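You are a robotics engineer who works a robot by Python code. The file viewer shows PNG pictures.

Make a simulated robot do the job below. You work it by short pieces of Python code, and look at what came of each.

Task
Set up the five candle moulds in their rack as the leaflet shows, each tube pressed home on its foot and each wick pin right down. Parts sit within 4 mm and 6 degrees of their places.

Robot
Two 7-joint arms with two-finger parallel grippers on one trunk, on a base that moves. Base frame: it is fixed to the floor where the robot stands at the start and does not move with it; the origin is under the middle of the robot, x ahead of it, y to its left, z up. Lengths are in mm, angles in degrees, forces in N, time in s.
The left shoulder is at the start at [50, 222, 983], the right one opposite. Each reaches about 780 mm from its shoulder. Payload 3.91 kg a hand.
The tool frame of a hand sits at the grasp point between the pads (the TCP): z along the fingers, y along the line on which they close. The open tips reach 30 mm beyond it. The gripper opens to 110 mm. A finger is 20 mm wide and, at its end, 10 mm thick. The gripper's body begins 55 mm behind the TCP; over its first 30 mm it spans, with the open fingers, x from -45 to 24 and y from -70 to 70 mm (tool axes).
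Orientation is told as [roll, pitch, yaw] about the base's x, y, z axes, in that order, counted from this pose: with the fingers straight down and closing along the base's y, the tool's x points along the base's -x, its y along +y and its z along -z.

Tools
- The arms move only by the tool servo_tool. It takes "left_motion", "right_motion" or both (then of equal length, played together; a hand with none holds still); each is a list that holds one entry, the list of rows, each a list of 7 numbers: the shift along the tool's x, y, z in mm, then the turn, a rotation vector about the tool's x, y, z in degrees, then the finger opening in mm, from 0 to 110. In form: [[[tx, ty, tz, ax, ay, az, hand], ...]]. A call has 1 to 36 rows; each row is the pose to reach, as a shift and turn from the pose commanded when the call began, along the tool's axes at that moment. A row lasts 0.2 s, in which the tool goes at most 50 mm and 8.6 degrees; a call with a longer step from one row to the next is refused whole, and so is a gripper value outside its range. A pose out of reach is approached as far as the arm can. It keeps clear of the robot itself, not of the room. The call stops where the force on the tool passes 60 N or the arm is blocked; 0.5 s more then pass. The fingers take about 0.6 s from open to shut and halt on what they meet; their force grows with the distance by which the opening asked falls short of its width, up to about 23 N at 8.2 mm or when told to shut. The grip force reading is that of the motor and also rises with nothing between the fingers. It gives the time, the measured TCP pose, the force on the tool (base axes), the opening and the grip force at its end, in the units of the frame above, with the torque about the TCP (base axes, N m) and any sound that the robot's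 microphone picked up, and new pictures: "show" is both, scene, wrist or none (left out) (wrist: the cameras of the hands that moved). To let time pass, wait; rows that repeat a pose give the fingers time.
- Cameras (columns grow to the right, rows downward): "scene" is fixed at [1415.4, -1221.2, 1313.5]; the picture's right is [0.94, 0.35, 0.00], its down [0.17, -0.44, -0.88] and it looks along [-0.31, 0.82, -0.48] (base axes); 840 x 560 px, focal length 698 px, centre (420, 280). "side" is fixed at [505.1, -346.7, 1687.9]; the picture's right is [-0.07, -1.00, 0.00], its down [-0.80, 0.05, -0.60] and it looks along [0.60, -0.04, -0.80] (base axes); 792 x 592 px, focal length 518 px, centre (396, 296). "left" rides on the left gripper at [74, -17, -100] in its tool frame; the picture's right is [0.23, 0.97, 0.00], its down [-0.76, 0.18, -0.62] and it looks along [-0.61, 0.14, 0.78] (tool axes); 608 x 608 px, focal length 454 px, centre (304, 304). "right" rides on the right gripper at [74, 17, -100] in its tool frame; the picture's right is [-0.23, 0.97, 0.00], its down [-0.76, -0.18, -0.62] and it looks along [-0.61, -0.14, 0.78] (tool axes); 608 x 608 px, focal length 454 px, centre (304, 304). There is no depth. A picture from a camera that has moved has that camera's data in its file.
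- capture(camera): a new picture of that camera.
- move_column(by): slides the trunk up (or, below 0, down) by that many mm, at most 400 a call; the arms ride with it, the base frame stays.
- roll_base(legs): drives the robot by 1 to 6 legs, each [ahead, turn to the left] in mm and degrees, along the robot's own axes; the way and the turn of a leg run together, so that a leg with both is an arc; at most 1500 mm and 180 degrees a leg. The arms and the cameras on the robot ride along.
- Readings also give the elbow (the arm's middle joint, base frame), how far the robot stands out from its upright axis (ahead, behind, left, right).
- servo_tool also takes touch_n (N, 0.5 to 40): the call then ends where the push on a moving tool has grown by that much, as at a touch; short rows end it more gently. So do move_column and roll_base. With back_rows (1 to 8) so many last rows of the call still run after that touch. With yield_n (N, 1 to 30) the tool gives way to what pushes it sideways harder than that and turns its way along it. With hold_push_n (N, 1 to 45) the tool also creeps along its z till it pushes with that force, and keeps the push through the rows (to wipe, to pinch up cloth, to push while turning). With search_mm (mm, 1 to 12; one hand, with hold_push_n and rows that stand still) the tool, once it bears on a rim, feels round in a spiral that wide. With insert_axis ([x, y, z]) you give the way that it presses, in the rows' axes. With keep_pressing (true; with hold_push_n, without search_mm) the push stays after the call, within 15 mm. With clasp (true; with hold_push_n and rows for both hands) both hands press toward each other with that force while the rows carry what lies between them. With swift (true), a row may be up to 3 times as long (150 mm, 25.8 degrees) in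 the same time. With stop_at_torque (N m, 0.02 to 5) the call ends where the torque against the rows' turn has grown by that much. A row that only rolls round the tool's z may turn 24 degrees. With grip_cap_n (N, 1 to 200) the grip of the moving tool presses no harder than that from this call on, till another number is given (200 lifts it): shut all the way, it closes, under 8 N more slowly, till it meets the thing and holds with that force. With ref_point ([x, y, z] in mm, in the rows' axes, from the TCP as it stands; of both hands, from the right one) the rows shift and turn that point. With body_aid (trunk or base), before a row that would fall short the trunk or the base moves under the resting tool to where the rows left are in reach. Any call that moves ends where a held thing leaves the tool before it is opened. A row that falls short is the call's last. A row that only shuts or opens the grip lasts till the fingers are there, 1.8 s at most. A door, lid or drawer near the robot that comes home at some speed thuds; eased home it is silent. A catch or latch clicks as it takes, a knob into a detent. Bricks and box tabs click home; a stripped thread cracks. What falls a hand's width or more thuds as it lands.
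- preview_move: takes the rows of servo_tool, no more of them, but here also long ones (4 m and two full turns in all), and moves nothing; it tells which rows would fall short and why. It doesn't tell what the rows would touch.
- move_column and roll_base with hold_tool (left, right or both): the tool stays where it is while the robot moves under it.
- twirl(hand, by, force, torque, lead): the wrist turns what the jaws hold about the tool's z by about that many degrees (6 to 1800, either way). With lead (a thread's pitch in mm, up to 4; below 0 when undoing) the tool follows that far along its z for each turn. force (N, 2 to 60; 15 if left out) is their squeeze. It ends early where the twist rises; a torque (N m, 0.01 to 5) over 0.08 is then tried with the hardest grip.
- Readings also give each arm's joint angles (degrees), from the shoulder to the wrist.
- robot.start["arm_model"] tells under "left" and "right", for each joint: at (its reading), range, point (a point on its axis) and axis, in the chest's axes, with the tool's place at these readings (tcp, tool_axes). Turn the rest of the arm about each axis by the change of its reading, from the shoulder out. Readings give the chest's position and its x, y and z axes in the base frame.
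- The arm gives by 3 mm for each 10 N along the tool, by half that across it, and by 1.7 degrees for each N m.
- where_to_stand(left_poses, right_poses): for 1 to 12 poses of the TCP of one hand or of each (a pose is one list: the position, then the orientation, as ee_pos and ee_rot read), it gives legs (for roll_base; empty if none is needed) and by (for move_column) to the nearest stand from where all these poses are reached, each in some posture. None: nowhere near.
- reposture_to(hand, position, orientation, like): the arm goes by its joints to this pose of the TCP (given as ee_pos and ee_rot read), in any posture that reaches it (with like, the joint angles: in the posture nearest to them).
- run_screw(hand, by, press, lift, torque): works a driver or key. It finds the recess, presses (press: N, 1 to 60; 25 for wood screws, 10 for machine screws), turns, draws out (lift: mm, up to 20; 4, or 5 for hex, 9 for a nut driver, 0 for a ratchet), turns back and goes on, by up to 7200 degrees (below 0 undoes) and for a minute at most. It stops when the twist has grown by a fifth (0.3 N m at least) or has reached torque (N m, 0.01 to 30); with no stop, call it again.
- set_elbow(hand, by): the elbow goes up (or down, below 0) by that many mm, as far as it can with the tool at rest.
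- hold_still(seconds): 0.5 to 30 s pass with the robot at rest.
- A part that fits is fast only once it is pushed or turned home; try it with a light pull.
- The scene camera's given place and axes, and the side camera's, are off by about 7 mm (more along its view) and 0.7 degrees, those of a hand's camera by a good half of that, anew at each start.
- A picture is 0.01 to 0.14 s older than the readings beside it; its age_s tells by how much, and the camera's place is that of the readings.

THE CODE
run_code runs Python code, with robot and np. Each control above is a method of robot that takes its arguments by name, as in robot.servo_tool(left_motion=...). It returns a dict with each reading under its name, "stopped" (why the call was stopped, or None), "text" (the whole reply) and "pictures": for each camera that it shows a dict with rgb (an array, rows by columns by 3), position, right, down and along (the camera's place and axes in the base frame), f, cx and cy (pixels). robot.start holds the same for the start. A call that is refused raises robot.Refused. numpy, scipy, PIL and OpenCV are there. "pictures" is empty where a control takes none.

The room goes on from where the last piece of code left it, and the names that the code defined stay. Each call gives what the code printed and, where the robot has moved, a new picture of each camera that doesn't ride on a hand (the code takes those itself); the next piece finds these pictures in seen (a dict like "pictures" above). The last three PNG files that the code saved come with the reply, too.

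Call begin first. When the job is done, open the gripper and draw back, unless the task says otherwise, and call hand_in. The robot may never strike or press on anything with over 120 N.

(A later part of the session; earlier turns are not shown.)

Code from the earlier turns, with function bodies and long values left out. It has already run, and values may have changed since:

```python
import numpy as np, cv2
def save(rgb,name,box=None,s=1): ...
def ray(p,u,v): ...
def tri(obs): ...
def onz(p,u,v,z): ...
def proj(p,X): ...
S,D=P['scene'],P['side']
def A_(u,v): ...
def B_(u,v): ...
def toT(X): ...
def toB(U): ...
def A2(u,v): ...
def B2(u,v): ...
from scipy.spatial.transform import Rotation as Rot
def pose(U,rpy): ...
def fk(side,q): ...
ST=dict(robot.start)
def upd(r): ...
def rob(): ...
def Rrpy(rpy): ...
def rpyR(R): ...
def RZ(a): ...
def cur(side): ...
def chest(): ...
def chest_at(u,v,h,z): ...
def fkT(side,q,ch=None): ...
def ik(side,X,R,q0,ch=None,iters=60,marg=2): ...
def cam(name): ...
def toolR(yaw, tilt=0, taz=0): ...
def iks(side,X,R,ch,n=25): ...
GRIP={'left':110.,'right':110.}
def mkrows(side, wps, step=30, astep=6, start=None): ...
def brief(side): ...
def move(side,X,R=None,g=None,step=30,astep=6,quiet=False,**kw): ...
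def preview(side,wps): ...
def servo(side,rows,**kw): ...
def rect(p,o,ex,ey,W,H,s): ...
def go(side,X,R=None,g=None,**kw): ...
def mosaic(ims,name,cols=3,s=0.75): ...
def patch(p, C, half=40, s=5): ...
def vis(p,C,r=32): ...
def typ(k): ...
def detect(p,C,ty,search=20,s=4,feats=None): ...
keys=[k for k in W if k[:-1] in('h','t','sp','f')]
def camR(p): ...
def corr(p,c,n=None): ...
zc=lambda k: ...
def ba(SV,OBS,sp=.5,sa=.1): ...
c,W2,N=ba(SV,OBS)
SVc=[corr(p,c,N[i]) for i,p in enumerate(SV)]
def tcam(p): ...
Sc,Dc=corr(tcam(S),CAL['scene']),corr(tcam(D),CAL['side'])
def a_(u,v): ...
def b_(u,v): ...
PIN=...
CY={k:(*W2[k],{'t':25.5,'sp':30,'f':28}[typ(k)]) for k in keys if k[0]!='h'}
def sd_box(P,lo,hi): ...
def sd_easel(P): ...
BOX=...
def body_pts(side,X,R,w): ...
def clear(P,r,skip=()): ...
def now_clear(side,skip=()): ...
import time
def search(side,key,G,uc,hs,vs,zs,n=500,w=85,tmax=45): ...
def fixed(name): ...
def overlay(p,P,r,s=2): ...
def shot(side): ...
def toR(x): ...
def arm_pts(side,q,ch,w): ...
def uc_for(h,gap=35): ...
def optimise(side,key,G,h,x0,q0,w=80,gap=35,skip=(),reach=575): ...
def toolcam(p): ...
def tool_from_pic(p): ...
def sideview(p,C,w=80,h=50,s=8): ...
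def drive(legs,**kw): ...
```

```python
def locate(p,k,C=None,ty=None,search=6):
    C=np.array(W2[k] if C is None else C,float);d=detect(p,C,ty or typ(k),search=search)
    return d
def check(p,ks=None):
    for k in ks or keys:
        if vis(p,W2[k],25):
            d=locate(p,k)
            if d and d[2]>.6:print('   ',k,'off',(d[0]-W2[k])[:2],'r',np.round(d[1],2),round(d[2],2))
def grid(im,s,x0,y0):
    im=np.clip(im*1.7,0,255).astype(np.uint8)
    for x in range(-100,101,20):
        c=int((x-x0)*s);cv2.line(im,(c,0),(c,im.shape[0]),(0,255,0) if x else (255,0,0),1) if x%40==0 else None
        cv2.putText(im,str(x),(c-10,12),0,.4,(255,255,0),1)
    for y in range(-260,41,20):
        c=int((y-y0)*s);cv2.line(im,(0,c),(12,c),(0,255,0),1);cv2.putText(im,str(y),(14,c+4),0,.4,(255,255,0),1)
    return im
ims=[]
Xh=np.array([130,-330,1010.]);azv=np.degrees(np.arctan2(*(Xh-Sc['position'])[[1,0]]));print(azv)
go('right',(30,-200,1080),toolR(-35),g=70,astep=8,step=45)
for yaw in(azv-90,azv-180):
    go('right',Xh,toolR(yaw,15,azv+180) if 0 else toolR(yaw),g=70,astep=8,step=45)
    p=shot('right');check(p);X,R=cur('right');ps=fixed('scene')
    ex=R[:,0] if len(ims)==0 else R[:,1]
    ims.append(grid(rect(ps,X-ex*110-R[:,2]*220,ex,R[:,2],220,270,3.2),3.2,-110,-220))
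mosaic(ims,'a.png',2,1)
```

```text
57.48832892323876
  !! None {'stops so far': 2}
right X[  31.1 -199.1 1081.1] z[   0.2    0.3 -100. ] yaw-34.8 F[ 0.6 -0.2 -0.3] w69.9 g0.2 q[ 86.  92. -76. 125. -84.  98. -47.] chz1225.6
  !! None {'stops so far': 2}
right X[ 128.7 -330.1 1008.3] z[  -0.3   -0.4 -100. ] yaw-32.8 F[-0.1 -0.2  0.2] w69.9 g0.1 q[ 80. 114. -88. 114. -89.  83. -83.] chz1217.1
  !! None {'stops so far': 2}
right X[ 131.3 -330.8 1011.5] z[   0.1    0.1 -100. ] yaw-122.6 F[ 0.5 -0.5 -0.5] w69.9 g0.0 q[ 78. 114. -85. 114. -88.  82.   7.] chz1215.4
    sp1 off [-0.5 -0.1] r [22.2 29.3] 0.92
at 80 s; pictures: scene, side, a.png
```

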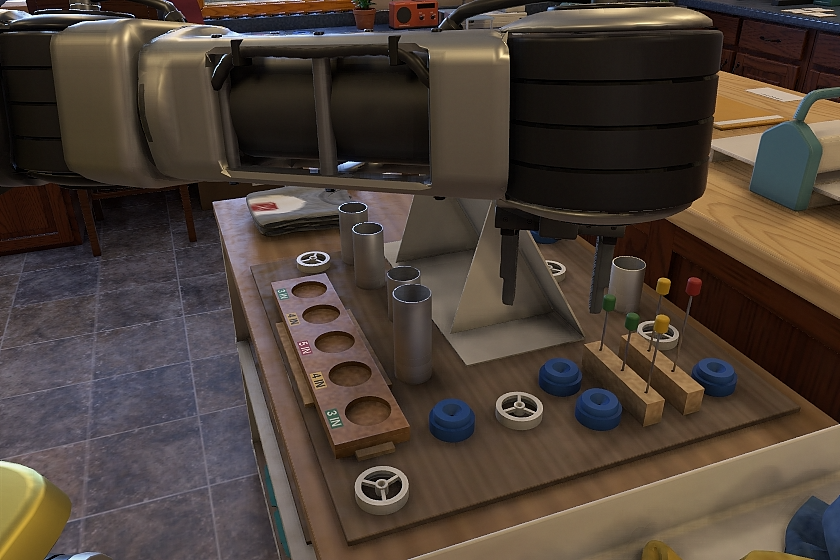

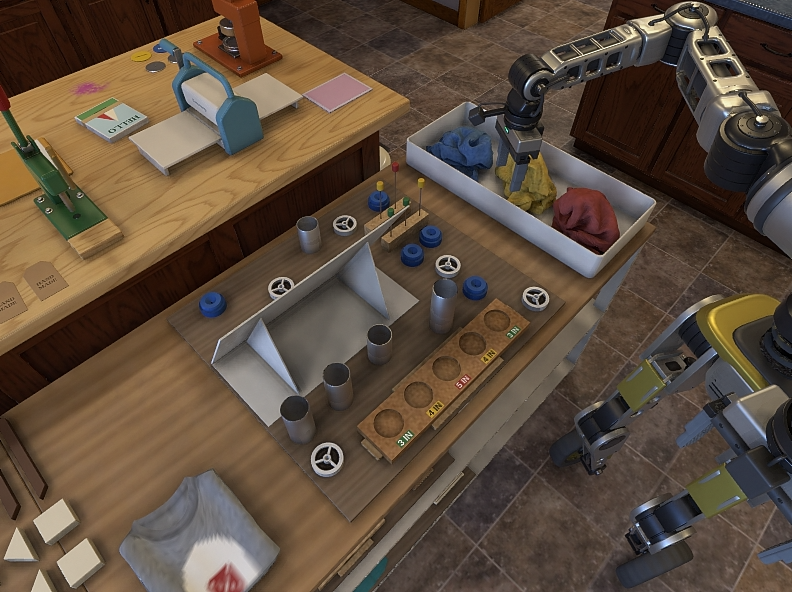

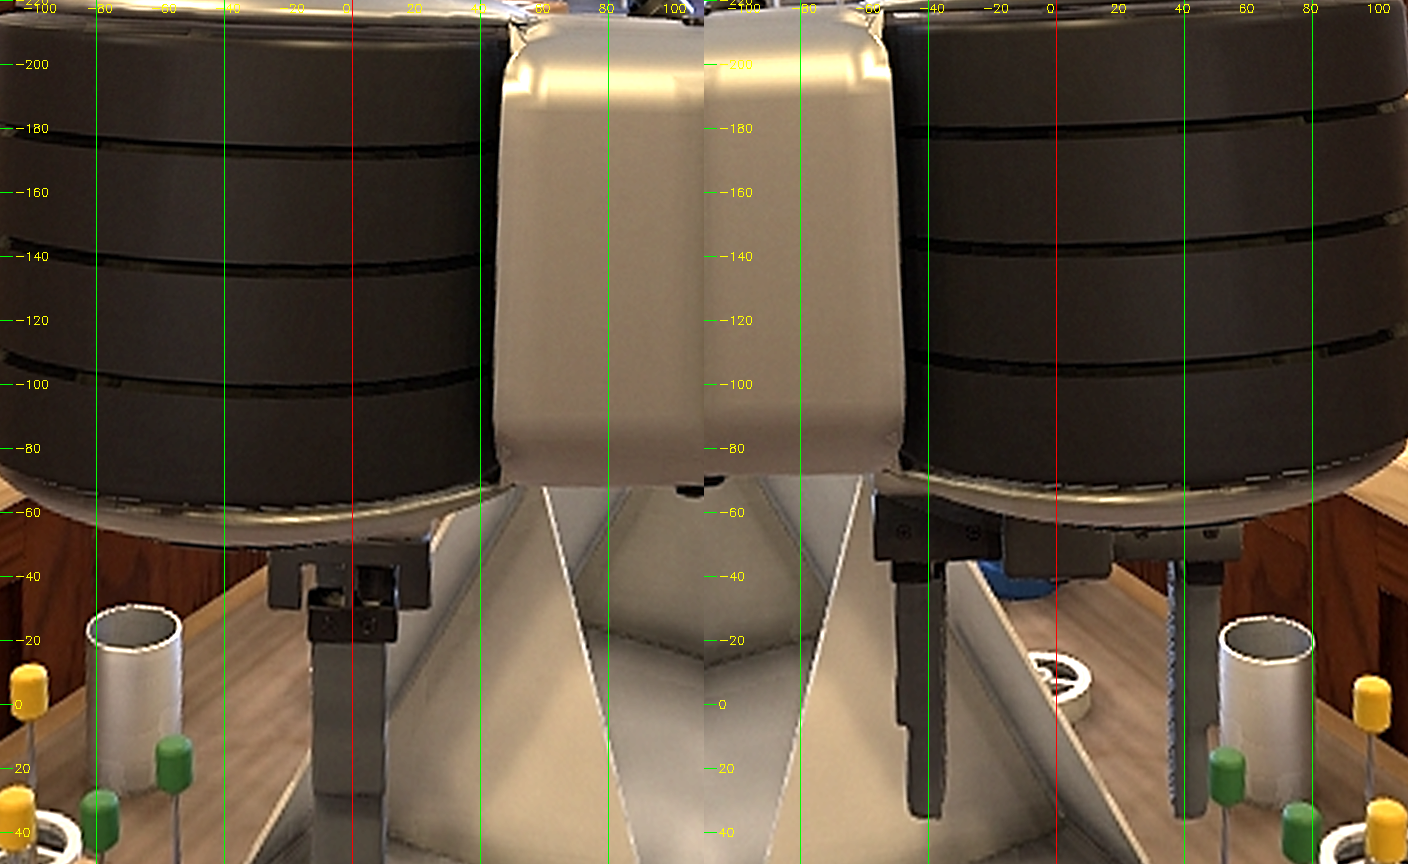

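```python
def servo(side,rows,**kw):
    r=upd(robot.servo_tool(**{side+'_motion':[rows]},**kw));GRIP[side]=rows[-1][6]
    ex=[k for k in r if k not in robot.start and 'joints allow' not in k and k!='stops so far']
    if r['stopped'] or ex: print('  !!',r['stopped'],{k:r[k] for k in ex})
    return r
def elb(side):return toT(ST[side+'_elbow'])
Xh=np.array([250,-380,1040.]);azv=np.degrees(np.arctan2(*(Xh-Sc['position'])[[1,0]]));print(azv)
go('right',Xh,toolR(azv-180),astep=8,step=45);print(elb('right'))
r=upd(robot.set_elbow(hand='right',by=150));print(r['stopped'],{k:r[k] for k in r if k not in robot.start});print(brief('right'),elb('right'))
ims=[]
for yaw in(azv-180,azv-90):
    go('right',Xh,toolR(yaw),g=70,astep=8,step=45);print(elb('right'))
    X,R=cur('right');ps=fixed('scene')
    ex=R[:,0] if len(ims)==1 else R[:,1]
    ims.append(grid(rect(ps,X-ex*110-R[:,2]*220,ex,R[:,2],220,270,3.2),3.2,-110,-220))
mosaic(ims,'a.png',2,1)
```

```text
45.67942989293612
right X[ 248.9 -381.7 1039.1] z[  -0.3    0.5 -100. ] yaw-134.3 F[-0.7  0.1  0.2] w69.9 g0.1 q[ 78. 107. -80.  81. -86.  89.  -6.] chz1216.5
[  15.9 -549.7 1233.5]
None {'stops so far': 2}
right X[ 249.5 -379.5 1037.8] z[   0.2    0.  -100. ] yaw-134.3 F[0.3 1.2 0.5] w69.9 g0.0 q[ -4. 126. -51.  81. -34.  55. -26.] chz1218.7 [  14.3 -455.3 1383.1]
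right X[ 249.3 -380.4 1040.7] z[   0.2    0.2 -100. ] yaw-134.3 F[-0.7  0.4  0.9] w69.9 g0.0 q[ -3. 126. -51.  81. -34.  55. -26.] chz1218.6
[  11.4 -453.1 1377.7]
right X[ 250.4 -379.9 1042.1] z[  -0.1   -0.1 -100. ] yaw-44.1 F[-0.5 -0.1  0.2] w69.9 g0.0 q[  15.  118.  -52.   81.  -54.   65. -105.] chz1218.6
[  15.6 -501.  1342.6]
at 87 s; pictures: scene, side, a.png
```

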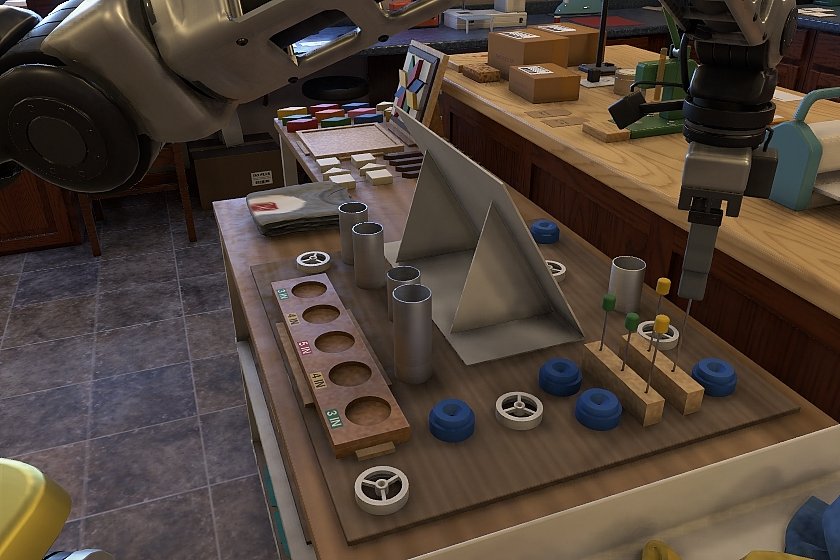

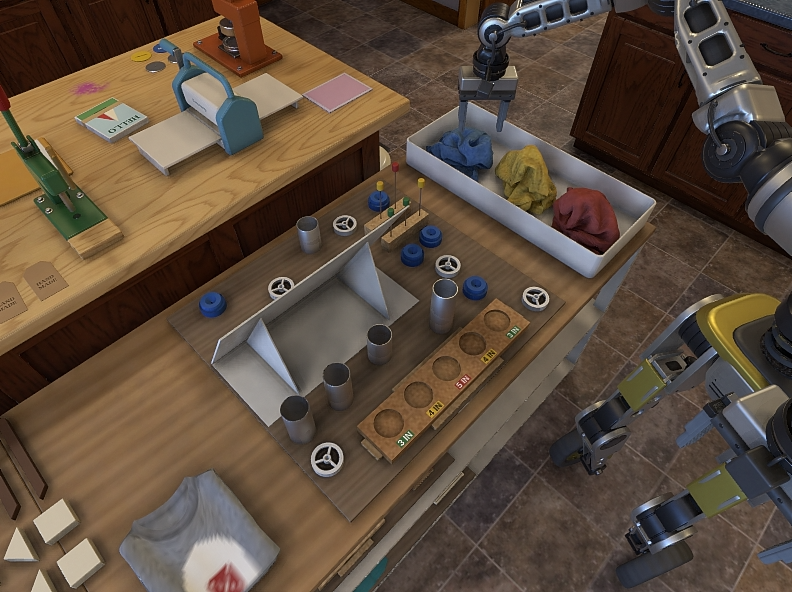

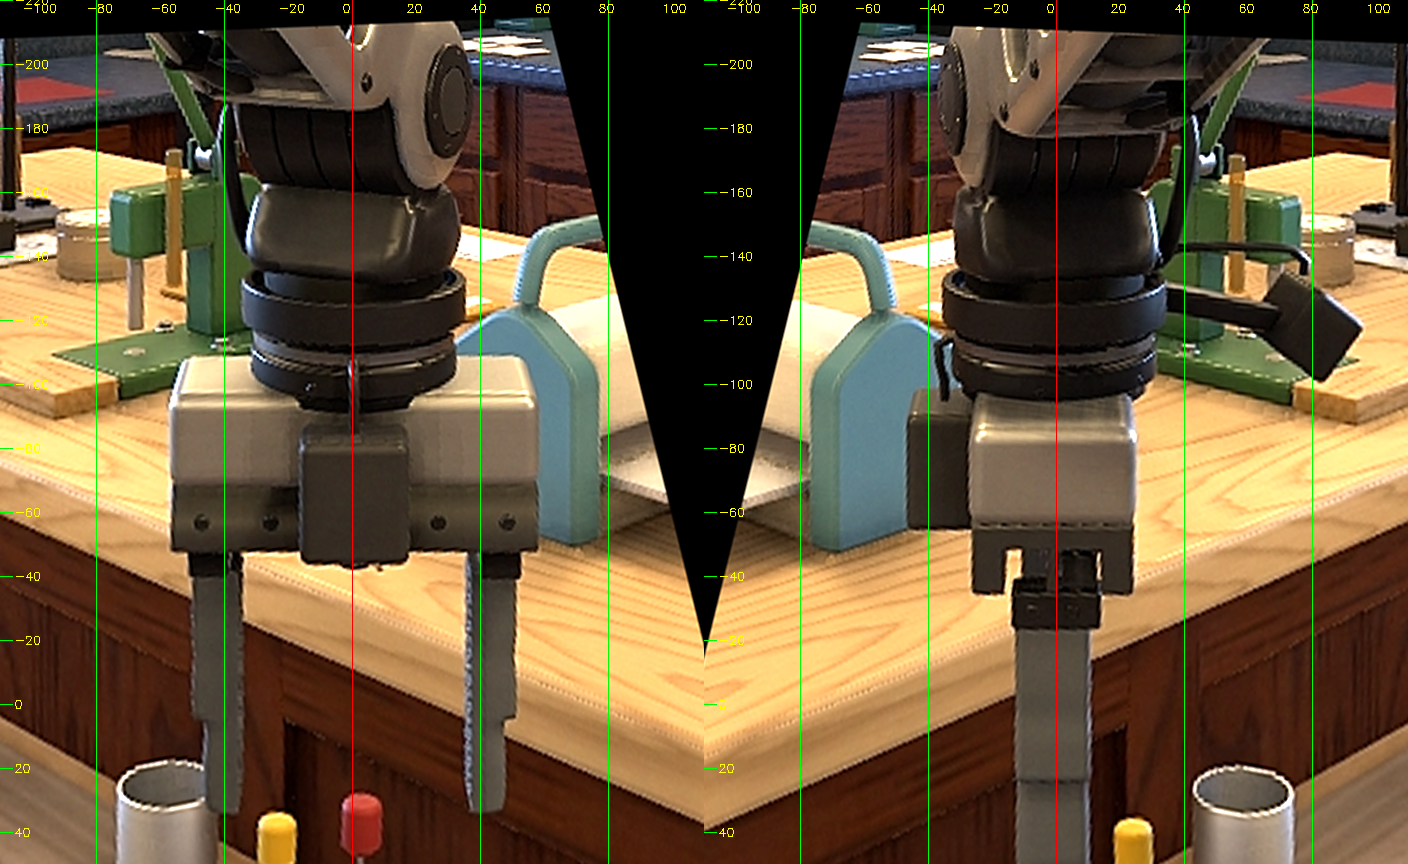

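```python
def _hand(sg):
    P=[];r=[]
    for x in(-19,0,19):
        for y in np.linspace(-51,51,9):
            for z in(-60,-78,-96):P.append((x,y,z));r.append(7)
    for y in(-12,0,12):
        for z in(-60,-75,-92):P.append((-39,y,z));r.append(7)
    for z in(-112,-130,-150,-170):P.append((0,0,z));r.append(37)
    P+=[(80,17*sg,-117),(52,10*sg,-125),(60,10*sg,-142)];r+=[24,10,8]
    return np.array(P,float),np.array(r,float)
HB={'right':_hand(1),'left':_hand(-1)}
def body_pts(side,X,R,w):
    P=[];r=[]
    for y in(-1,1):
        for z in(-48,-36,-24,-12,-3,8,17,25):
            for x in(-5.5,5.5):P.append((x,y*(w/2+(5 if z>0 else 7.5)),z));r.append(5.5 if z>0 else 8)
    P=np.vstack([P,HB[side][0]]);r=np.r_[r,HB[side][1]]
    return P@R.T+X,r
def link_pts(sh,el,wr):
    return np.vstack([sh+(el-sh)*np.linspace(0,1,9)[:,None],el+(wr-el)*np.linspace(0,1,25)[:,None],el,wr]),np.r_[[50]*9,np.linspace(46,37,25),64,44]
def arm_pts(side,q,ch,w):
    X,R,p,a=fkT(side,q,ch);P,r=body_pts(side,X,R,w);P2,r2=link_pts(p[1],p[3],p[5])
    return np.vstack([P,P2]),np.r_[r,r2]
def clear(P,r,skip=(),full=False):
    d={'easel':(sd_easel(P)-r).min()}
    for k,(lo,hi) in BOX.items():
        if k not in skip:d[k]=(sd_box(P,lo,hi)-r).min()
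    for k,(u,v,z,rr) in CY.items():
        if k in skip:continue
        h=np.hypot(P[:,0]-u,P[:,1]-v);a=h-rr;b=P[:,2]-z
        if k in PIN:
            b2=np.abs(P[:,2]-(z-12))-12
            dd=np.minimum(np.hypot(np.maximum(a,0),np.maximum(b2,0)),np.hypot(h-2,np.maximum(b,0)))
        else: dd=np.hypot(np.maximum(a,0),np.maximum(b,0))+np.minimum(np.maximum(a,b),0)
        d[k]=(dd-r).min()
    if full:return d
    k=min(d,key=d.get);return d[k],k,d['easel']
def geo(side,key,G,x,cs,w,ush=-184,skip=(),tip=23):
    az,tl,off,ea,ee=x;R=toolR(az+cs,tl,az);X=np.array(G)-R[:,2]*tip+R[:,1]*off
    wr=X-190*R[:,2];a,e=np.radians([ea,ee]);el=wr+288.7*np.array([-np.cos(a)*np.cos(e),-np.sin(a)*np.cos(e),np.sin(e)])
    sh=el-np.array([298,0,0]);P,r=body_pts(side,X,R,w+2*abs(off));P2,r2=link_pts(sh,el,wr)
    d=clear(np.vstack([P,P2]),np.r_[r,r2],(key,)+skip,True)
    return d,el,X,R,max(0,sh[0]-ush)
from scipy.optimize import differential_evolution
def gopt(side,key,G,cs,w,skip=(),offm=0.01,azr=(-90,90)):
    def f(x):
        d,el,X,R,ex=geo(side,key,G,x,cs,w,skip=skip)
        return -min(min(v*(1 if k in('easel','bench') else 1.5 if k in PIN else 3) for k,v in d.items()),60)+2*ex+.02*x[1]+.1*abs(x[2])
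    o=differential_evolution(f,[azr,(0,55),(-offm,offm),(-70,70),(-20,60)],popsize=10,maxiter=35,seed=1,polish=False)
    d,el,X,R,ex=geo(side,key,G,o.x,cs,w,skip=skip)
    print(side,key,'cam',cs,'az,tilt,off,ea,ee',o.x,'elbow',el,'ex',round(ex),[(k,round(d[k])) for k in sorted(d,key=d.get)[:4]])
t0=time.time()
for cs in(180,0):
    gopt('right','f3',(442,-254,773),cs,62,offm=20)
    gopt('right','sp3',(442,-136,758),cs,72,skip=('t4',),offm=18)
    gopt('right','sp4',(394,100,758),cs,72)
    gopt('right','f4',(463,236,773),cs,70)
print(time.time()-t0)
```

```text
right f3 cam 180 az,tilt,off,ea,ee [58.9 26.6 11.6 -0.7 -0.3] elbow [ 114.  -338.1  961.8] ex 0 [('blk2', 3), ('red', 6), ('y1', 37), ('y2', 41)]
right sp3 cam 180 az,tilt,off,ea,ee [ -4.7  23.1 -17.7  29.9   9.7] elbow [ 113.3 -253.2 1002.5] ex 0 [('blk2', 17), ('y1', 24), ('easel', 36), ('f3', 40)]
right sp4 cam 180 az,tilt,off,ea,ee [ 0.3 14.9 -0.  -1.2 38.7] elbow [ 114.   104.5 1144.3] ex 0 [('easel', 6), ('t4', 74), ('f4', 81), ('bench', 96)]
right f4 cam 180 az,tilt,off,ea,ee [-65.2  51.   -0.  -14.3   1.6] elbow [113.8 457.4 915. ] ex 0 [('easel', 53), ('shirt', 61), ('bench', 64), ('sp4', 85)]
right f3 cam 0 az,tilt,off,ea,ee [ 58.5  26.6 -11.9   3.2   1.4] elbow [ 114.1 -357.4  970.8] ex 0 [('blk2', 3), ('red', 5), ('y1', 37), ('y2', 40)]
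right sp3 cam 0 az,tilt,off,ea,ee [11.6 12.5 16.5 14.5  0.1] elbow [ 114.  -201.3  966.3] ex 0 [('y1', 19), ('g1', 20), ('easel', 28), ('blk2', 36)]
right sp4 cam 0 az,tilt,off,ea,ee [-31.9  13.7   0.    0.7  34.6] elbow [ 113.6  123.9 1128.9] ex 0 [('easel', 3), ('f4', 73), ('t4', 93), ('bench', 129)]
right f4 cam 0 az,tilt,off,ea,ee [-62.5  49.4  -0.  -17.4   5. ] elbow [114.  465.4 937. ] ex 0 [('easel', 53), ('bench', 66), ('shirt', 83), ('sp4', 84)]
27.754049062728882
at 87 s; pictures: none, as the robot has not moved
```

```python
def pathcheck(side,wps,skip=(),held=None):
    q=np.array(ST[side+'_joint angles'],float);ch=chest();Xp,Rp=cur(side);best=(1e9,);emax=0
    for X,R,g in wps:
        X=np.array(X,float);rv=Rot.from_matrix(Rp.T@R).as_rotvec()
        n=max(1,int(np.ceil(max(np.linalg.norm(X-Xp)/15,np.degrees(np.linalg.norm(rv))/6))))
        for i in range(1,n+1):
            Xi=Xp+(X-Xp)*i/n;Ri=Rp@Rot.from_rotvec(rv*i/n).as_matrix()
            q,e=ik(side,Xi,Ri,q,ch,marg=0);emax=max(emax,e)
            P,r=arm_pts(side,q,ch,max(g,ST[side+'_width']))
            if held is not None:P=np.vstack([P,held[0]@Ri.T+Xi]);r=np.r_[r,held[1]]
            d,k,_=clear(P,r,skip)
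            if d<best[0]:best=(round(d,1),k,Xi)
        Xp,Rp=X,R
    return best,emax
HELD={'left':None,'right':None};SKIP=set()
def go(side,X,R=None,g=None,minc=6,step=45,astep=8,**kw):
    if R is None:R=cur(side)[1]
    if g is None:g=GRIP[side]
    b,e=pathcheck(side,[(X,R,g)],tuple(SKIP),HELD[side])
    if b[0]<minc: raise RuntimeError(f'clearance {b}')
    t=preview(side,[(X,R,g)])
    if 'short' in t: raise RuntimeError(t)
    r=move(side,X,R,g,step=step,astep=astep,**kw)
    if r['stopped'] and 'touch_n' not in kw: raise RuntimeError(r['stopped'])
    return r
upd(robot.set_elbow(hand='right',by=-60))
go('right',(140,-300,980),toolR(-60),g=0)
go('right',(140,-300,795),toolR(-60),g=0)
r=move('right',(140,-300,772),toolR(-60),step=1.5,touch_n=3);print(r['text'])
p=shot('right');print(tool_from_pic(p)[0],fkT('right',ST['right_joint angles'])[0])
r=upd(robot.hold_still(seconds=.6));print(brief('right'))
go('right',(140,-300,900),toolR(-60),g=0)
```

```text
right X[ 138.5 -300.8  978.9] z[  -0.3   -0.6 -100. ] yaw-59.9 F[-1.1  0.1  0.3] w0.0 g18.2 q[ 36. 111. -60. 110. -81.  64. -54.] chz1213.3
right X[ 142.6 -299.   794.7] z[  -0.3    0.2 -100. ] yaw-59.8 F[-0.1 -0.4  0.1] w0.0 g17.9 q[ 25.  89. -72.  92. -94.  44. -50.] chz1213.4
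  !! stopped in row 14 (right hand): the force on the tool changed by as much as was asked; the commanded pose now lies on the row's line, as far along as the tool got {'stopped in row 14 (right hand)': "the force on the tool changed by as much as was asked; the commanded pose now lies on the row's line, as far along as the tool got"}
right X[ 140.2 -302.3  779.4] z[  -0.3    0.2 -100. ] yaw-60.3 F[ 0.6 -0.1  0.4] w0.0 g18.4 q[ 24.  86. -72.  90. -95.  42. -50.] chz1213.3
clock: 94.3
left_ee_pos: [633.4, -701.1, 1172.2]
left_ee_rot: [0.1, 0.0, 106.4]
left_ft_force: [-0.8, -0.4, 0.8]
left_wrist_torque: [0.0, 0.02, -0.05]
left_width: 110.1
left_finger_force: 0.1
left_joint angles: [107.5, 43.2, -81.5, 111.4, -70.1, 104.0, -108.2]
left_elbow: [414.1, -872.4, 1286.2]
right_ee_pos: [1312.0, -617.9, 779.4]
right_ee_rot: [-0.1, 0.2, -18.9]
right_ft_force: [0.5, 0.3, 0.4]
right_wrist_torque: [0.02, -0.03, -0.01]
right_width: 0.0
right_finger_force: 18.4
right_joint angles: [24.4, 86.5, -72.2, 90.1, -94.6, 42.3, -50.0]
right_elbow: [1361.2, -805.4, 1184.3]
right joints allow a turn about the tool's z of: [220.0, -120.0]
trunk travel left (down, up): [-456.0, 26.0]
robot x, y, heading: [884.4, -1018.8, 106.4]
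stands out: [419.0, 293.0, 474.0, 575.0]
chest position: [885.0, -1017.2, 1213.3]
chest axes: [[-0.28, 0.96, 0.0], [-0.96, -0.28, 0.0], [0.0, 0.0, 1.0]]
stops so far: 2
stopped in row 14 (right hand): the force on the tool changed by as much as was asked; the commanded pose now lies on the row's line, as far along as the tool got
[ 141.3 -302.4  779.5] [ 139.4 -300.8  778. ]
right X[ 140.2 -302.3  779.4] z[  -0.3    0.2 -100. ] yaw-60.3 F[-0.   0.3  0.2] w0.0 g18.5 q[ 24.  86. -72.  90. -95.  42. -50.] chz1213.3
right X[ 138.5 -298.2  899.7] z[   1.     0.4 -100. ] yaw-59.6 F[ 0.8  0.4 -0.1] w0.0 g18.0 q[ 29. 103. -65. 106. -88.  53. -50.] chz1213.3
at 96 s; pictures: scene, side
```

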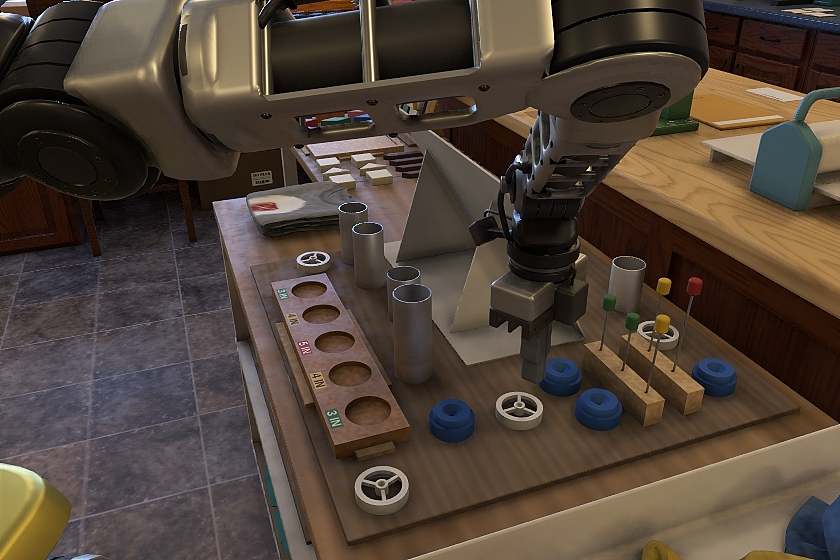

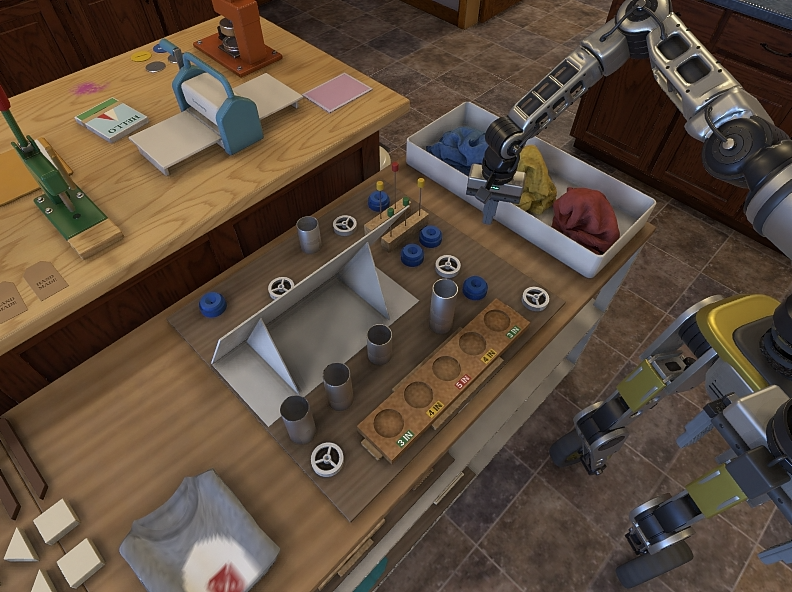

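```python
ZM=749.2
for k in keys:W2[k][2]-=1.0
CMD={}
def resetcmd(side): X,R=cur(side);CMD[side]=[X,R,1]
def blend(side):
    X,R=cur(side);Xc,Rc,n=CMD[side];n=min(n+1,8)
    if np.linalg.norm(X-Xc)>6: CMD[side]=[X,R,1];return
    CMD[side]=[Xc+(X-Xc)/n,Rot.from_rotvec(Rot.from_matrix(R@Rc.T).as_rotvec()/n).as_matrix()@Rc,n]
for s in('left','right'):resetcmd(s)
def run(side,wps,step=30,astep=6,mix=True,**kw):
    rows=mkrows(side,wps,step,astep,start=CMD[side][:2]);assert len(rows)<=36,len(rows)
    r=servo(side,rows,**kw)
    if r['stopped'] or any(k in kw for k in('hold_push_n','yield_n','search_mm')):resetcmd(side)
    else:
        CMD[side][:2]=[np.array(wps[-1][0],float),wps[-1][1]]
        if mix:blend(side)
    return r
def move(side,X,R=None,g=None,step=30,astep=6,quiet=False,mix=True,**kw):
    if R is None:R=CMD[side][1]
    if g is None:g=GRIP[side]
    r=run(side,[(X,R,g)],step,astep,mix,**kw)
    if not quiet:print(brief(side))
    return r
def nudge(side,d,g=None,**kw): return move(side,CMD[side][0]+np.array(d,float),CMD[side][1],g,mix=False,**kw)
def drive(legs,**kw):
    r=upd(robot.roll_base(legs=[[float(a),float(b)] for a,b in legs],**kw));b=rob()
    for s in('left','right'):resetcmd(s)
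    print('robot',b,'centre to edge %.0f'%(-113-b[0]),r['stopped']);return r
def column(by,**kw):
    r=upd(robot.move_column(by=float(by),**kw))
    for s in('left','right'):resetcmd(s)
    print('chest z',ST['chest position'][2],r['stopped'])
np.set_printoptions(precision=2)
Rg=toolR(-45)
go('right',W2['f0']+[20,-30,125],Rg,g=80)
go('right',W2['f0']+[0,0,60],Rg,g=80)
for d in[(0,0,0),(1,0,0),(0,1,0),(-1,-1,0),(0,0,-10),(0.5,0,0),(0,0,10)]:
    nudge('right',d,quiet=True);p=shot('right');dd=locate(p,'f0');Xp,Rp=tool_from_pic(p)
    off=dd[0]-W2['f0']
    print(d,'cmd',CMD['right'][0]-W2['f0'],'read',cur('right')[0]-W2['f0'],'pic',Xp-W2['f0'],'vis',Xp-dd[0],np.round(dd[1],2),'z',Rp[:2,2]*57.3)
save(p['rgb'],'a.png',s=1.5)
```

```text
right X[ 102.63 -240.46  902.9 ] z[  -0.25   -0.49 -100.  ] yaw-45.2 F[-0.33 -0.38 -0.5 ] w79.5 g0.1 q[ 30.  95. -58. 110. -96.  63. -52.] chz1213.3
right X[  81.18 -209.29  837.3 ] z[  -0.37   -0.37 -100.  ] yaw-45.3 F[-0.33 -0.38  0.2 ] w79.5 g0.0 q[  28.   82.  -59.  104. -106.   62.  -46.] chz1213.3
  !! None {'left_mean force': [0.45, -0.19, 0.63], 'right_mean force': [0.03, -0.07, -0.27]}
(0, 0, 0) cmd [-0.61  0.3  59.94] read [-1.66  0.63 60.01] pic [-0.22  0.39 60.92] vis [ 3.1   4.78 60.92] [13.78 21.17] z [-0.12 -0.26]
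Traceback (most recent call last):
  File "code34", line 40, in <module>
    off=dd[0]-W2['f0']
        ~~^^^
TypeError: 'NoneType' object is not subscriptable
at 99 s; pictures: scene, side
```

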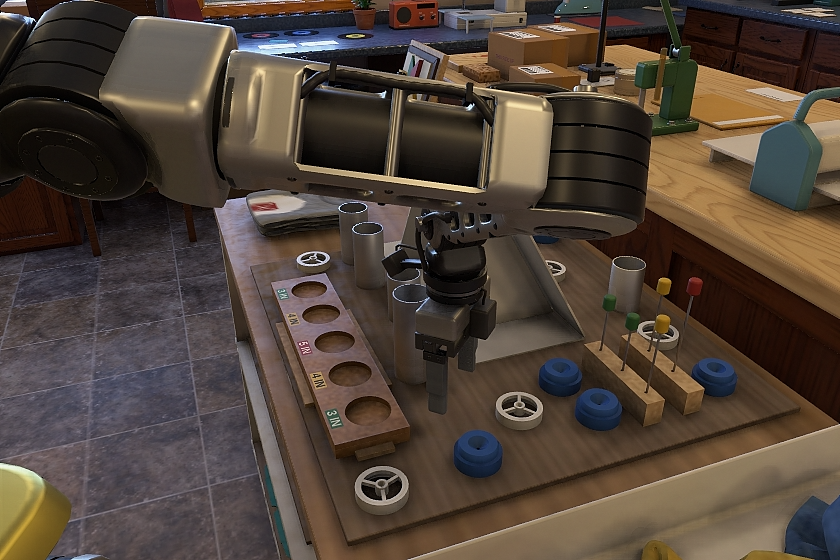

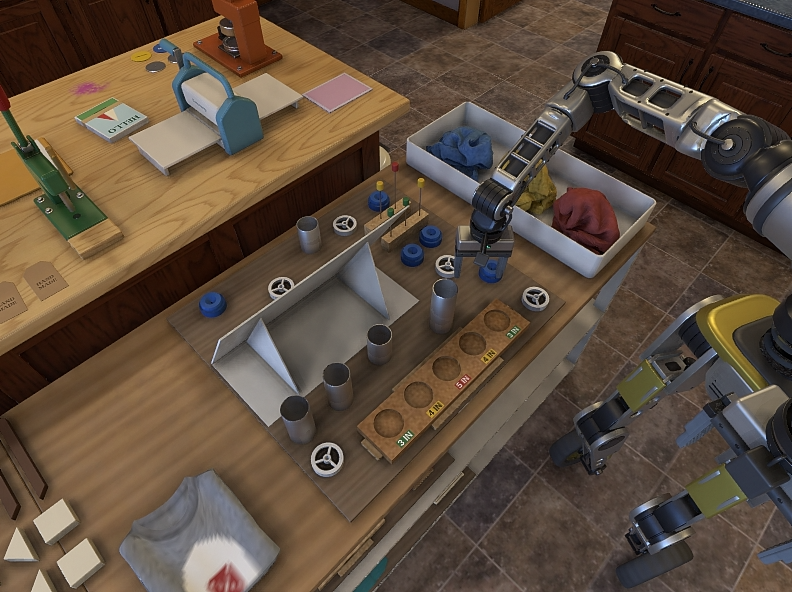

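```python
save(p['rgb'],'a.png',s=1.3)
go('right',W2['f0']+[10,-20,170],Rg,g=110)
p=shot('right');save(p['rgb'],'b.png',s=1.3)
ps=fixed('scene');C=onz(ps,477,441,W2['f0'][2]);print(C)
d=locate(p,'f0',C,search=12);print(d);check(p)
diff=cv2.absdiff(np.asarray(ps['rgb']),np.asarray(S['rgb']));save(np.clip(diff*3,0,255),'c.png',(230,180,830,560),2)
```

```text
right X[  94.7 -230.4  949. ] z[  -0.12   -0.12 -100.  ] yaw-44.8 F[ 0.49  0.1  -0.6 ] w109.8 g0.1 q[ 33.  97. -52. 114. -92.  70. -51.] chz1213.3
[  88.11 -272.17  777.49]
(array([  87.1 , -276.23,  777.49]), array([11.97, 21.89]), np.float64(1.0))
    sp1 off [-1.54 -1.29] r [22.4  29.29] 0.9
    sp2 off [-0.78 -1.23] r [22.37 29.29] 0.91
at 100 s; pictures: scene, side, a.png, b.png, c.png
```

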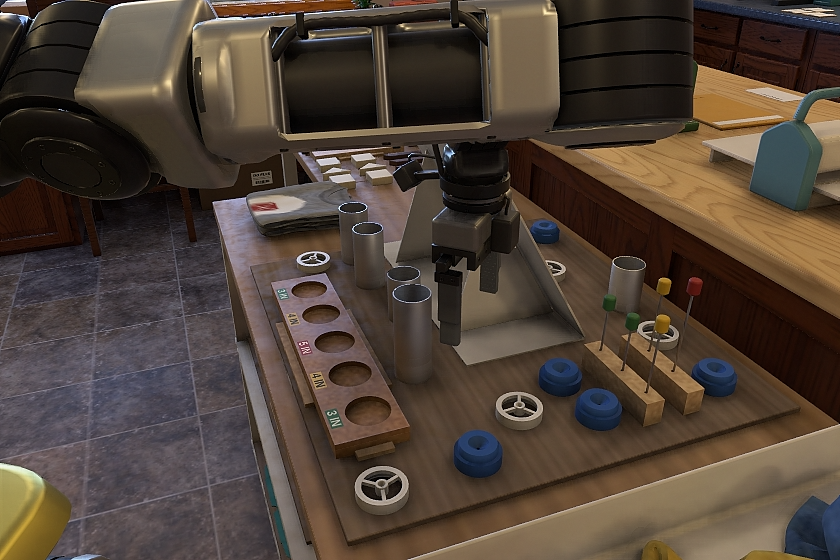

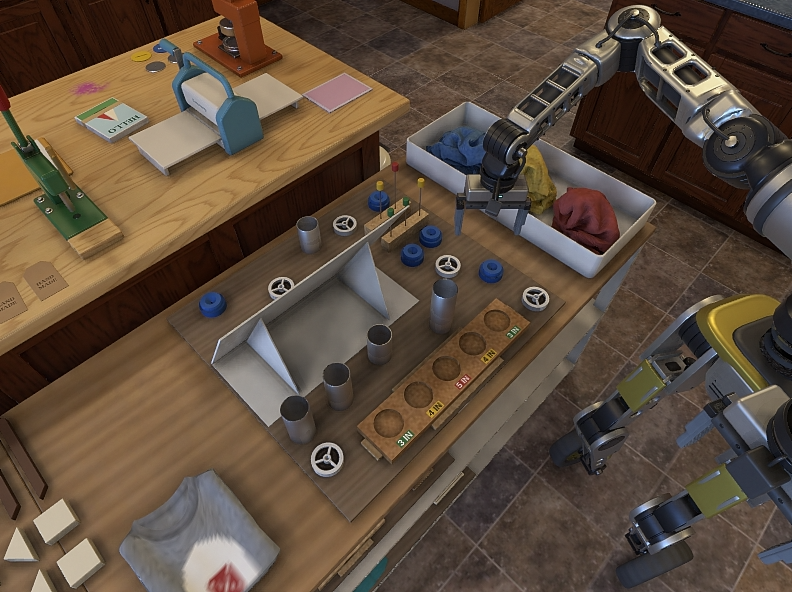

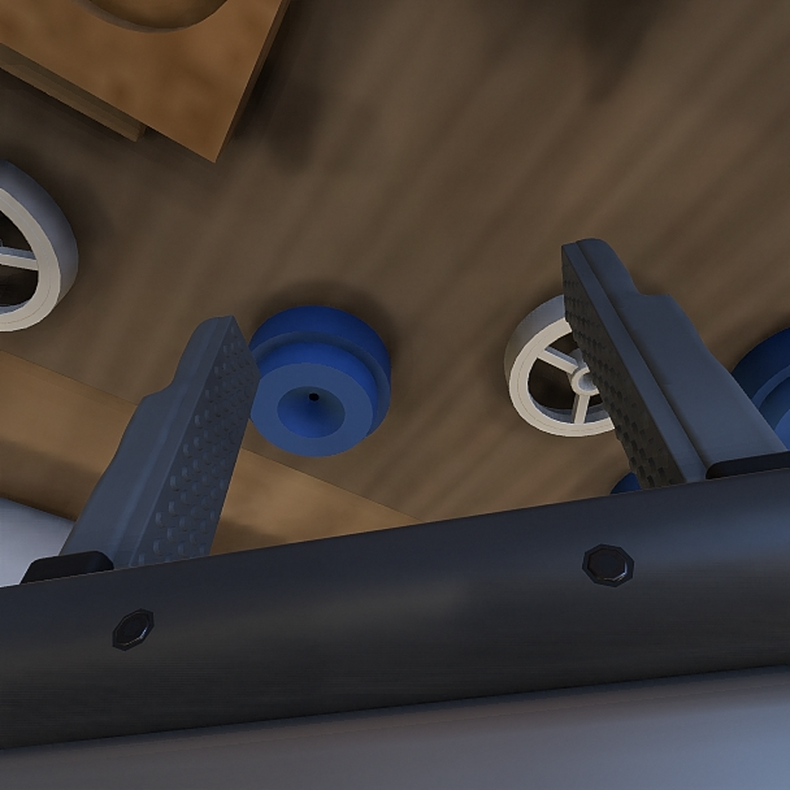

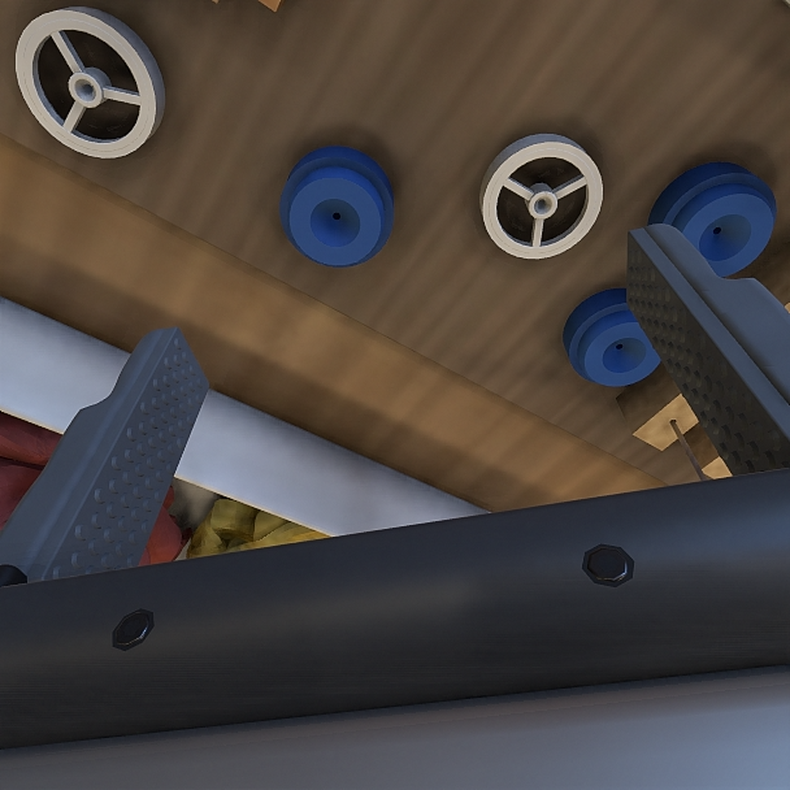

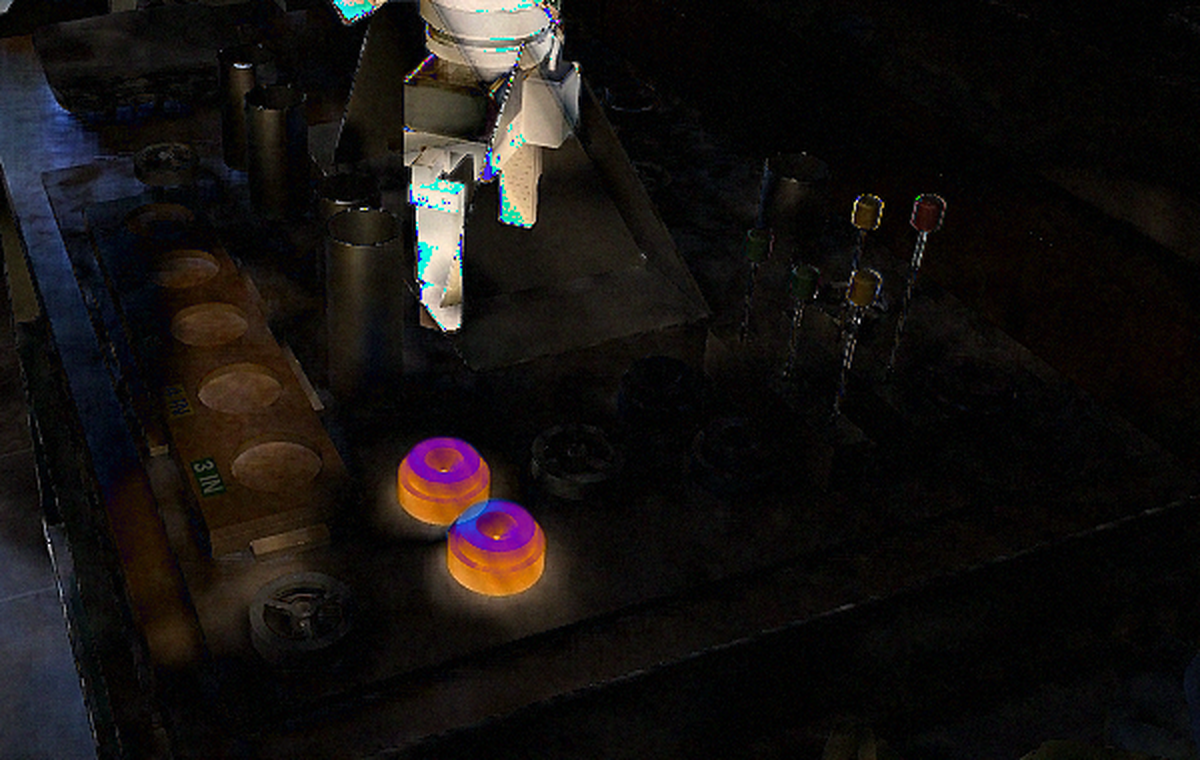

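```python
def setobj(k,C):
    W2[k]=np.array(C,float);CY[k]=(*W2[k],{'t':25.5,'sp':30,'f':28}[typ(k)])
setobj('f0',d[0]+[1,1,0])
TYP={'sp':[(22.3,1),(29.3,-1)],'f':[(12,1),(21.9,-1)],'t':[(24.3,0)],'h':[(28.5,1)]}
def servo(side,rows,**kw):
    r=upd(robot.servo_tool(**{side+'_motion':[rows]},**kw));GRIP[side]=rows[-1][6]
    ex=[k for k in r if k not in robot.start and 'joints allow' not in k and k!='stops so far' and 'mean force' not in k and not k.startswith('stopped in')]
    if r['stopped'] or ex: print('  !!',(r['stopped'] or '')[:110],{k:r[k] for k in ex})
    return r
go('right',W2['f0']+[0,0,65],Rg,g=90)
for dl in[(0,0,0),(1,0,0),(0,1,0),(-1,-1,0),(0,0,-10),(0.5,0,0),(0,0,10)]:
    nudge('right',dl,quiet=True);p=shot('right');dd=locate(p,'f0');Xp,Rp=tool_from_pic(p)
    print(dl,'cmd',CMD['right'][0]-W2['f0'],'read',cur('right')[0]-W2['f0'],'pic',Xp-W2['f0'],'vis',Xp-dd[0],np.round(dd[1],2),'z',Rp[:2,2]*57.3)
save(p['rgb'],'a.png',s=1.5)
```

```text
right X[  88.48 -274.51  842.8 ] z[  -0.25   -0.25 -100.  ] yaw-44.8 F[-0.63 -0.11  0.4 ] w89.6 g0.0 q[  23.   94.  -64.  109. -101.   50.  -50.] chz1213.3
(0, 0, 0) cmd [ 0.08  0.15 65.06] read [ 0.53  0.6  65.51] pic [ 1.11 -0.16 65.39] vis [ 0.95  0.19 65.39] [11.97 21.83] z [-0.16 -0.17]
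(1, 0, 0) cmd [ 1.08  0.15 65.06] read [ 1.33  0.15 65.81] pic [ 1.58  1.91 65.99] vis [ 2.14  0.89 65.99] [12.01 21.89] z [-0.09 -0.13]
(0, 1, 0) cmd [ 1.08  1.15 65.06] read [ 1.33  0.29 65.91] pic [ 1.59  1.91 66.09] vis [ 2.14  1.06 66.09] [12.02 21.93] z [-0.08 -0.12]
(-1, -1, 0) cmd [ 0.08  0.15 65.06] read [ 1.34  1.21 64.81] pic [ 2.71  2.97 65.2 ] vis [ 2.1   1.33 65.2 ] [12.01 21.93] z [-0.1  -0.23]
(0, 0, -10) cmd [ 0.08  0.15 55.06] read [ 0.62  0.25 53.61] pic [ 0.4   0.76 54.78] vis [ 1.36  1.07 54.78] [12.06 21.98] z [-0.12 -0.24]
(0.5, 0, 0) cmd [ 0.58  0.15 55.06] read [ 0.47  0.38 54.91] pic [ 0.96  0.33 54.41] vis [ 2.58 -0.26 54.41] [11.93 21.75] z [-0.26 -0.16]
(0, 0, 10) cmd [ 0.58  0.15 65.06] read [ 0.58  0.81 65.31] pic [ 1.15  0.26 65.43] vis [ 2.16  0.69 65.43] [12.03 21.92] z [-0.03 -0.13]
at 104 s; pictures: scene, side, a.png
```

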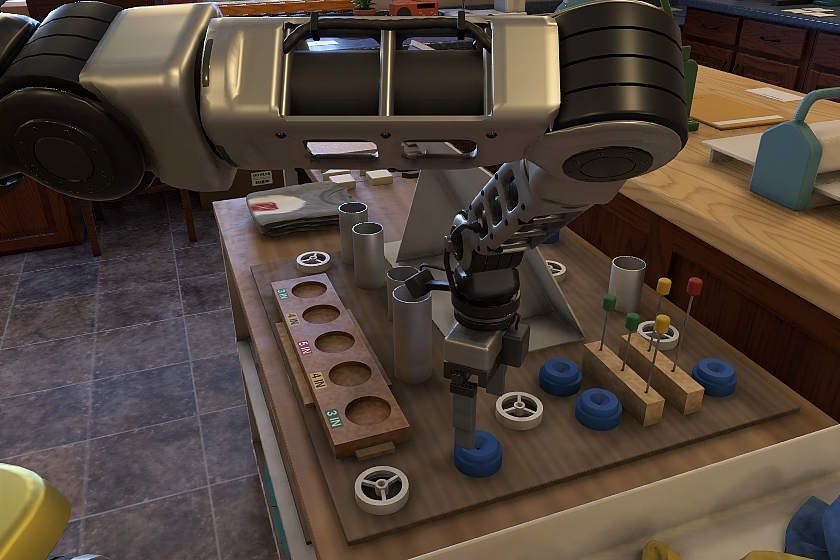

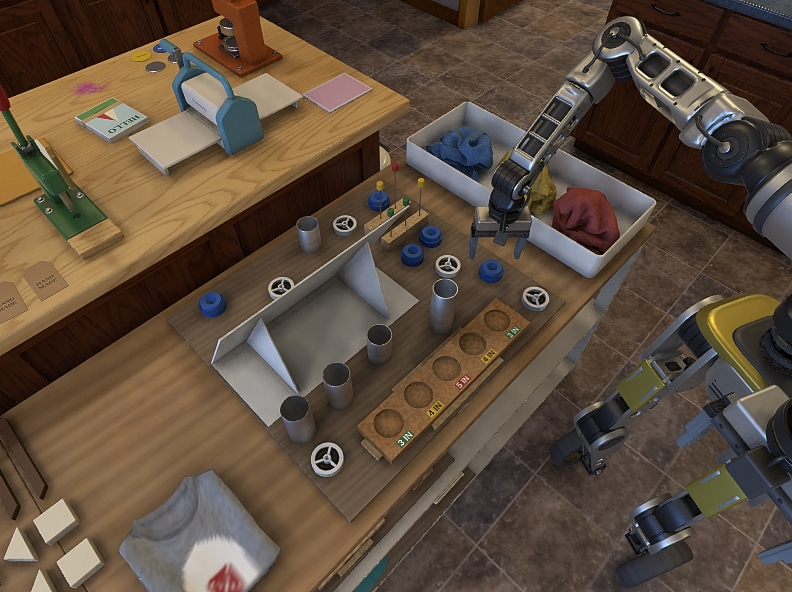

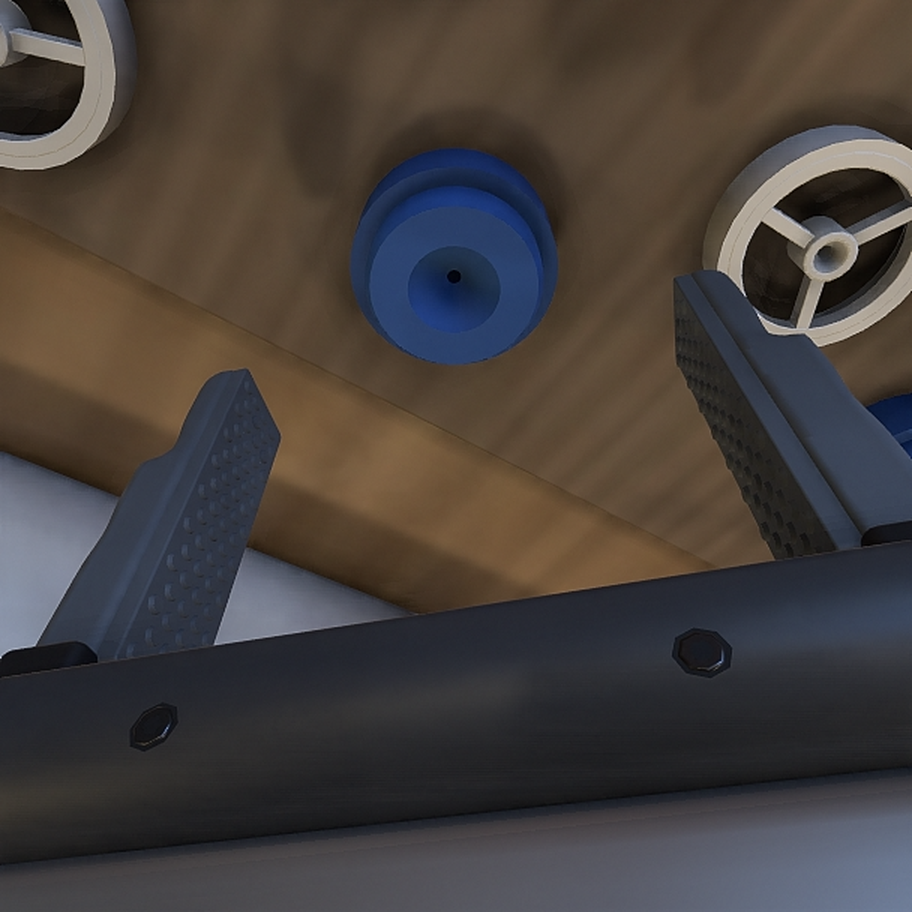

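```python
def draw(p,circs,s=3,box=None,gain=1.8):
    im=cv2.resize(np.asarray(p['rgb']),None,fx=s,fy=s,interpolation=cv2.INTER_CUBIC);im=np.clip(im*gain,0,255).astype(np.uint8)
    a=np.linspace(0,2*np.pi,48,endpoint=False)
    for C,r,col in circs:
        for uv in proj(p,np.array(C)+r*np.c_[np.cos(a),np.sin(a),0*a])*s: cv2.circle(im,(int(round(uv[0])),int(round(uv[1]))),1,col,-1)
    if box is not None:
        c0=(proj(p,box[0])*s).astype(int);h=box[1];im=cv2.getRectSubPix(im,(2*h,2*h),(float(c0[0]),float(c0[1])))
    return im
C=dd[0]
i1=draw(p,[(C,21.9,(255,0,0)),(C-[0,0,12],27.5,(0,255,0)),(C-[0,0,12],23.5,(255,255,0)),(C-[0,0,28],27.5,(255,0,255))],4,(C-[0,0,10],340))
q=SVc[9];H=W2['h4']+[0,0,1]
i2=draw(q,[(H,28.5,(255,0,0)),(H-[0,0,10],28.5,(0,255,0))],10,(H,340),1.3)
mosaic([i1,i2],'a.png',2,1)
```

```text
at 104 s; pictures: a.png
```

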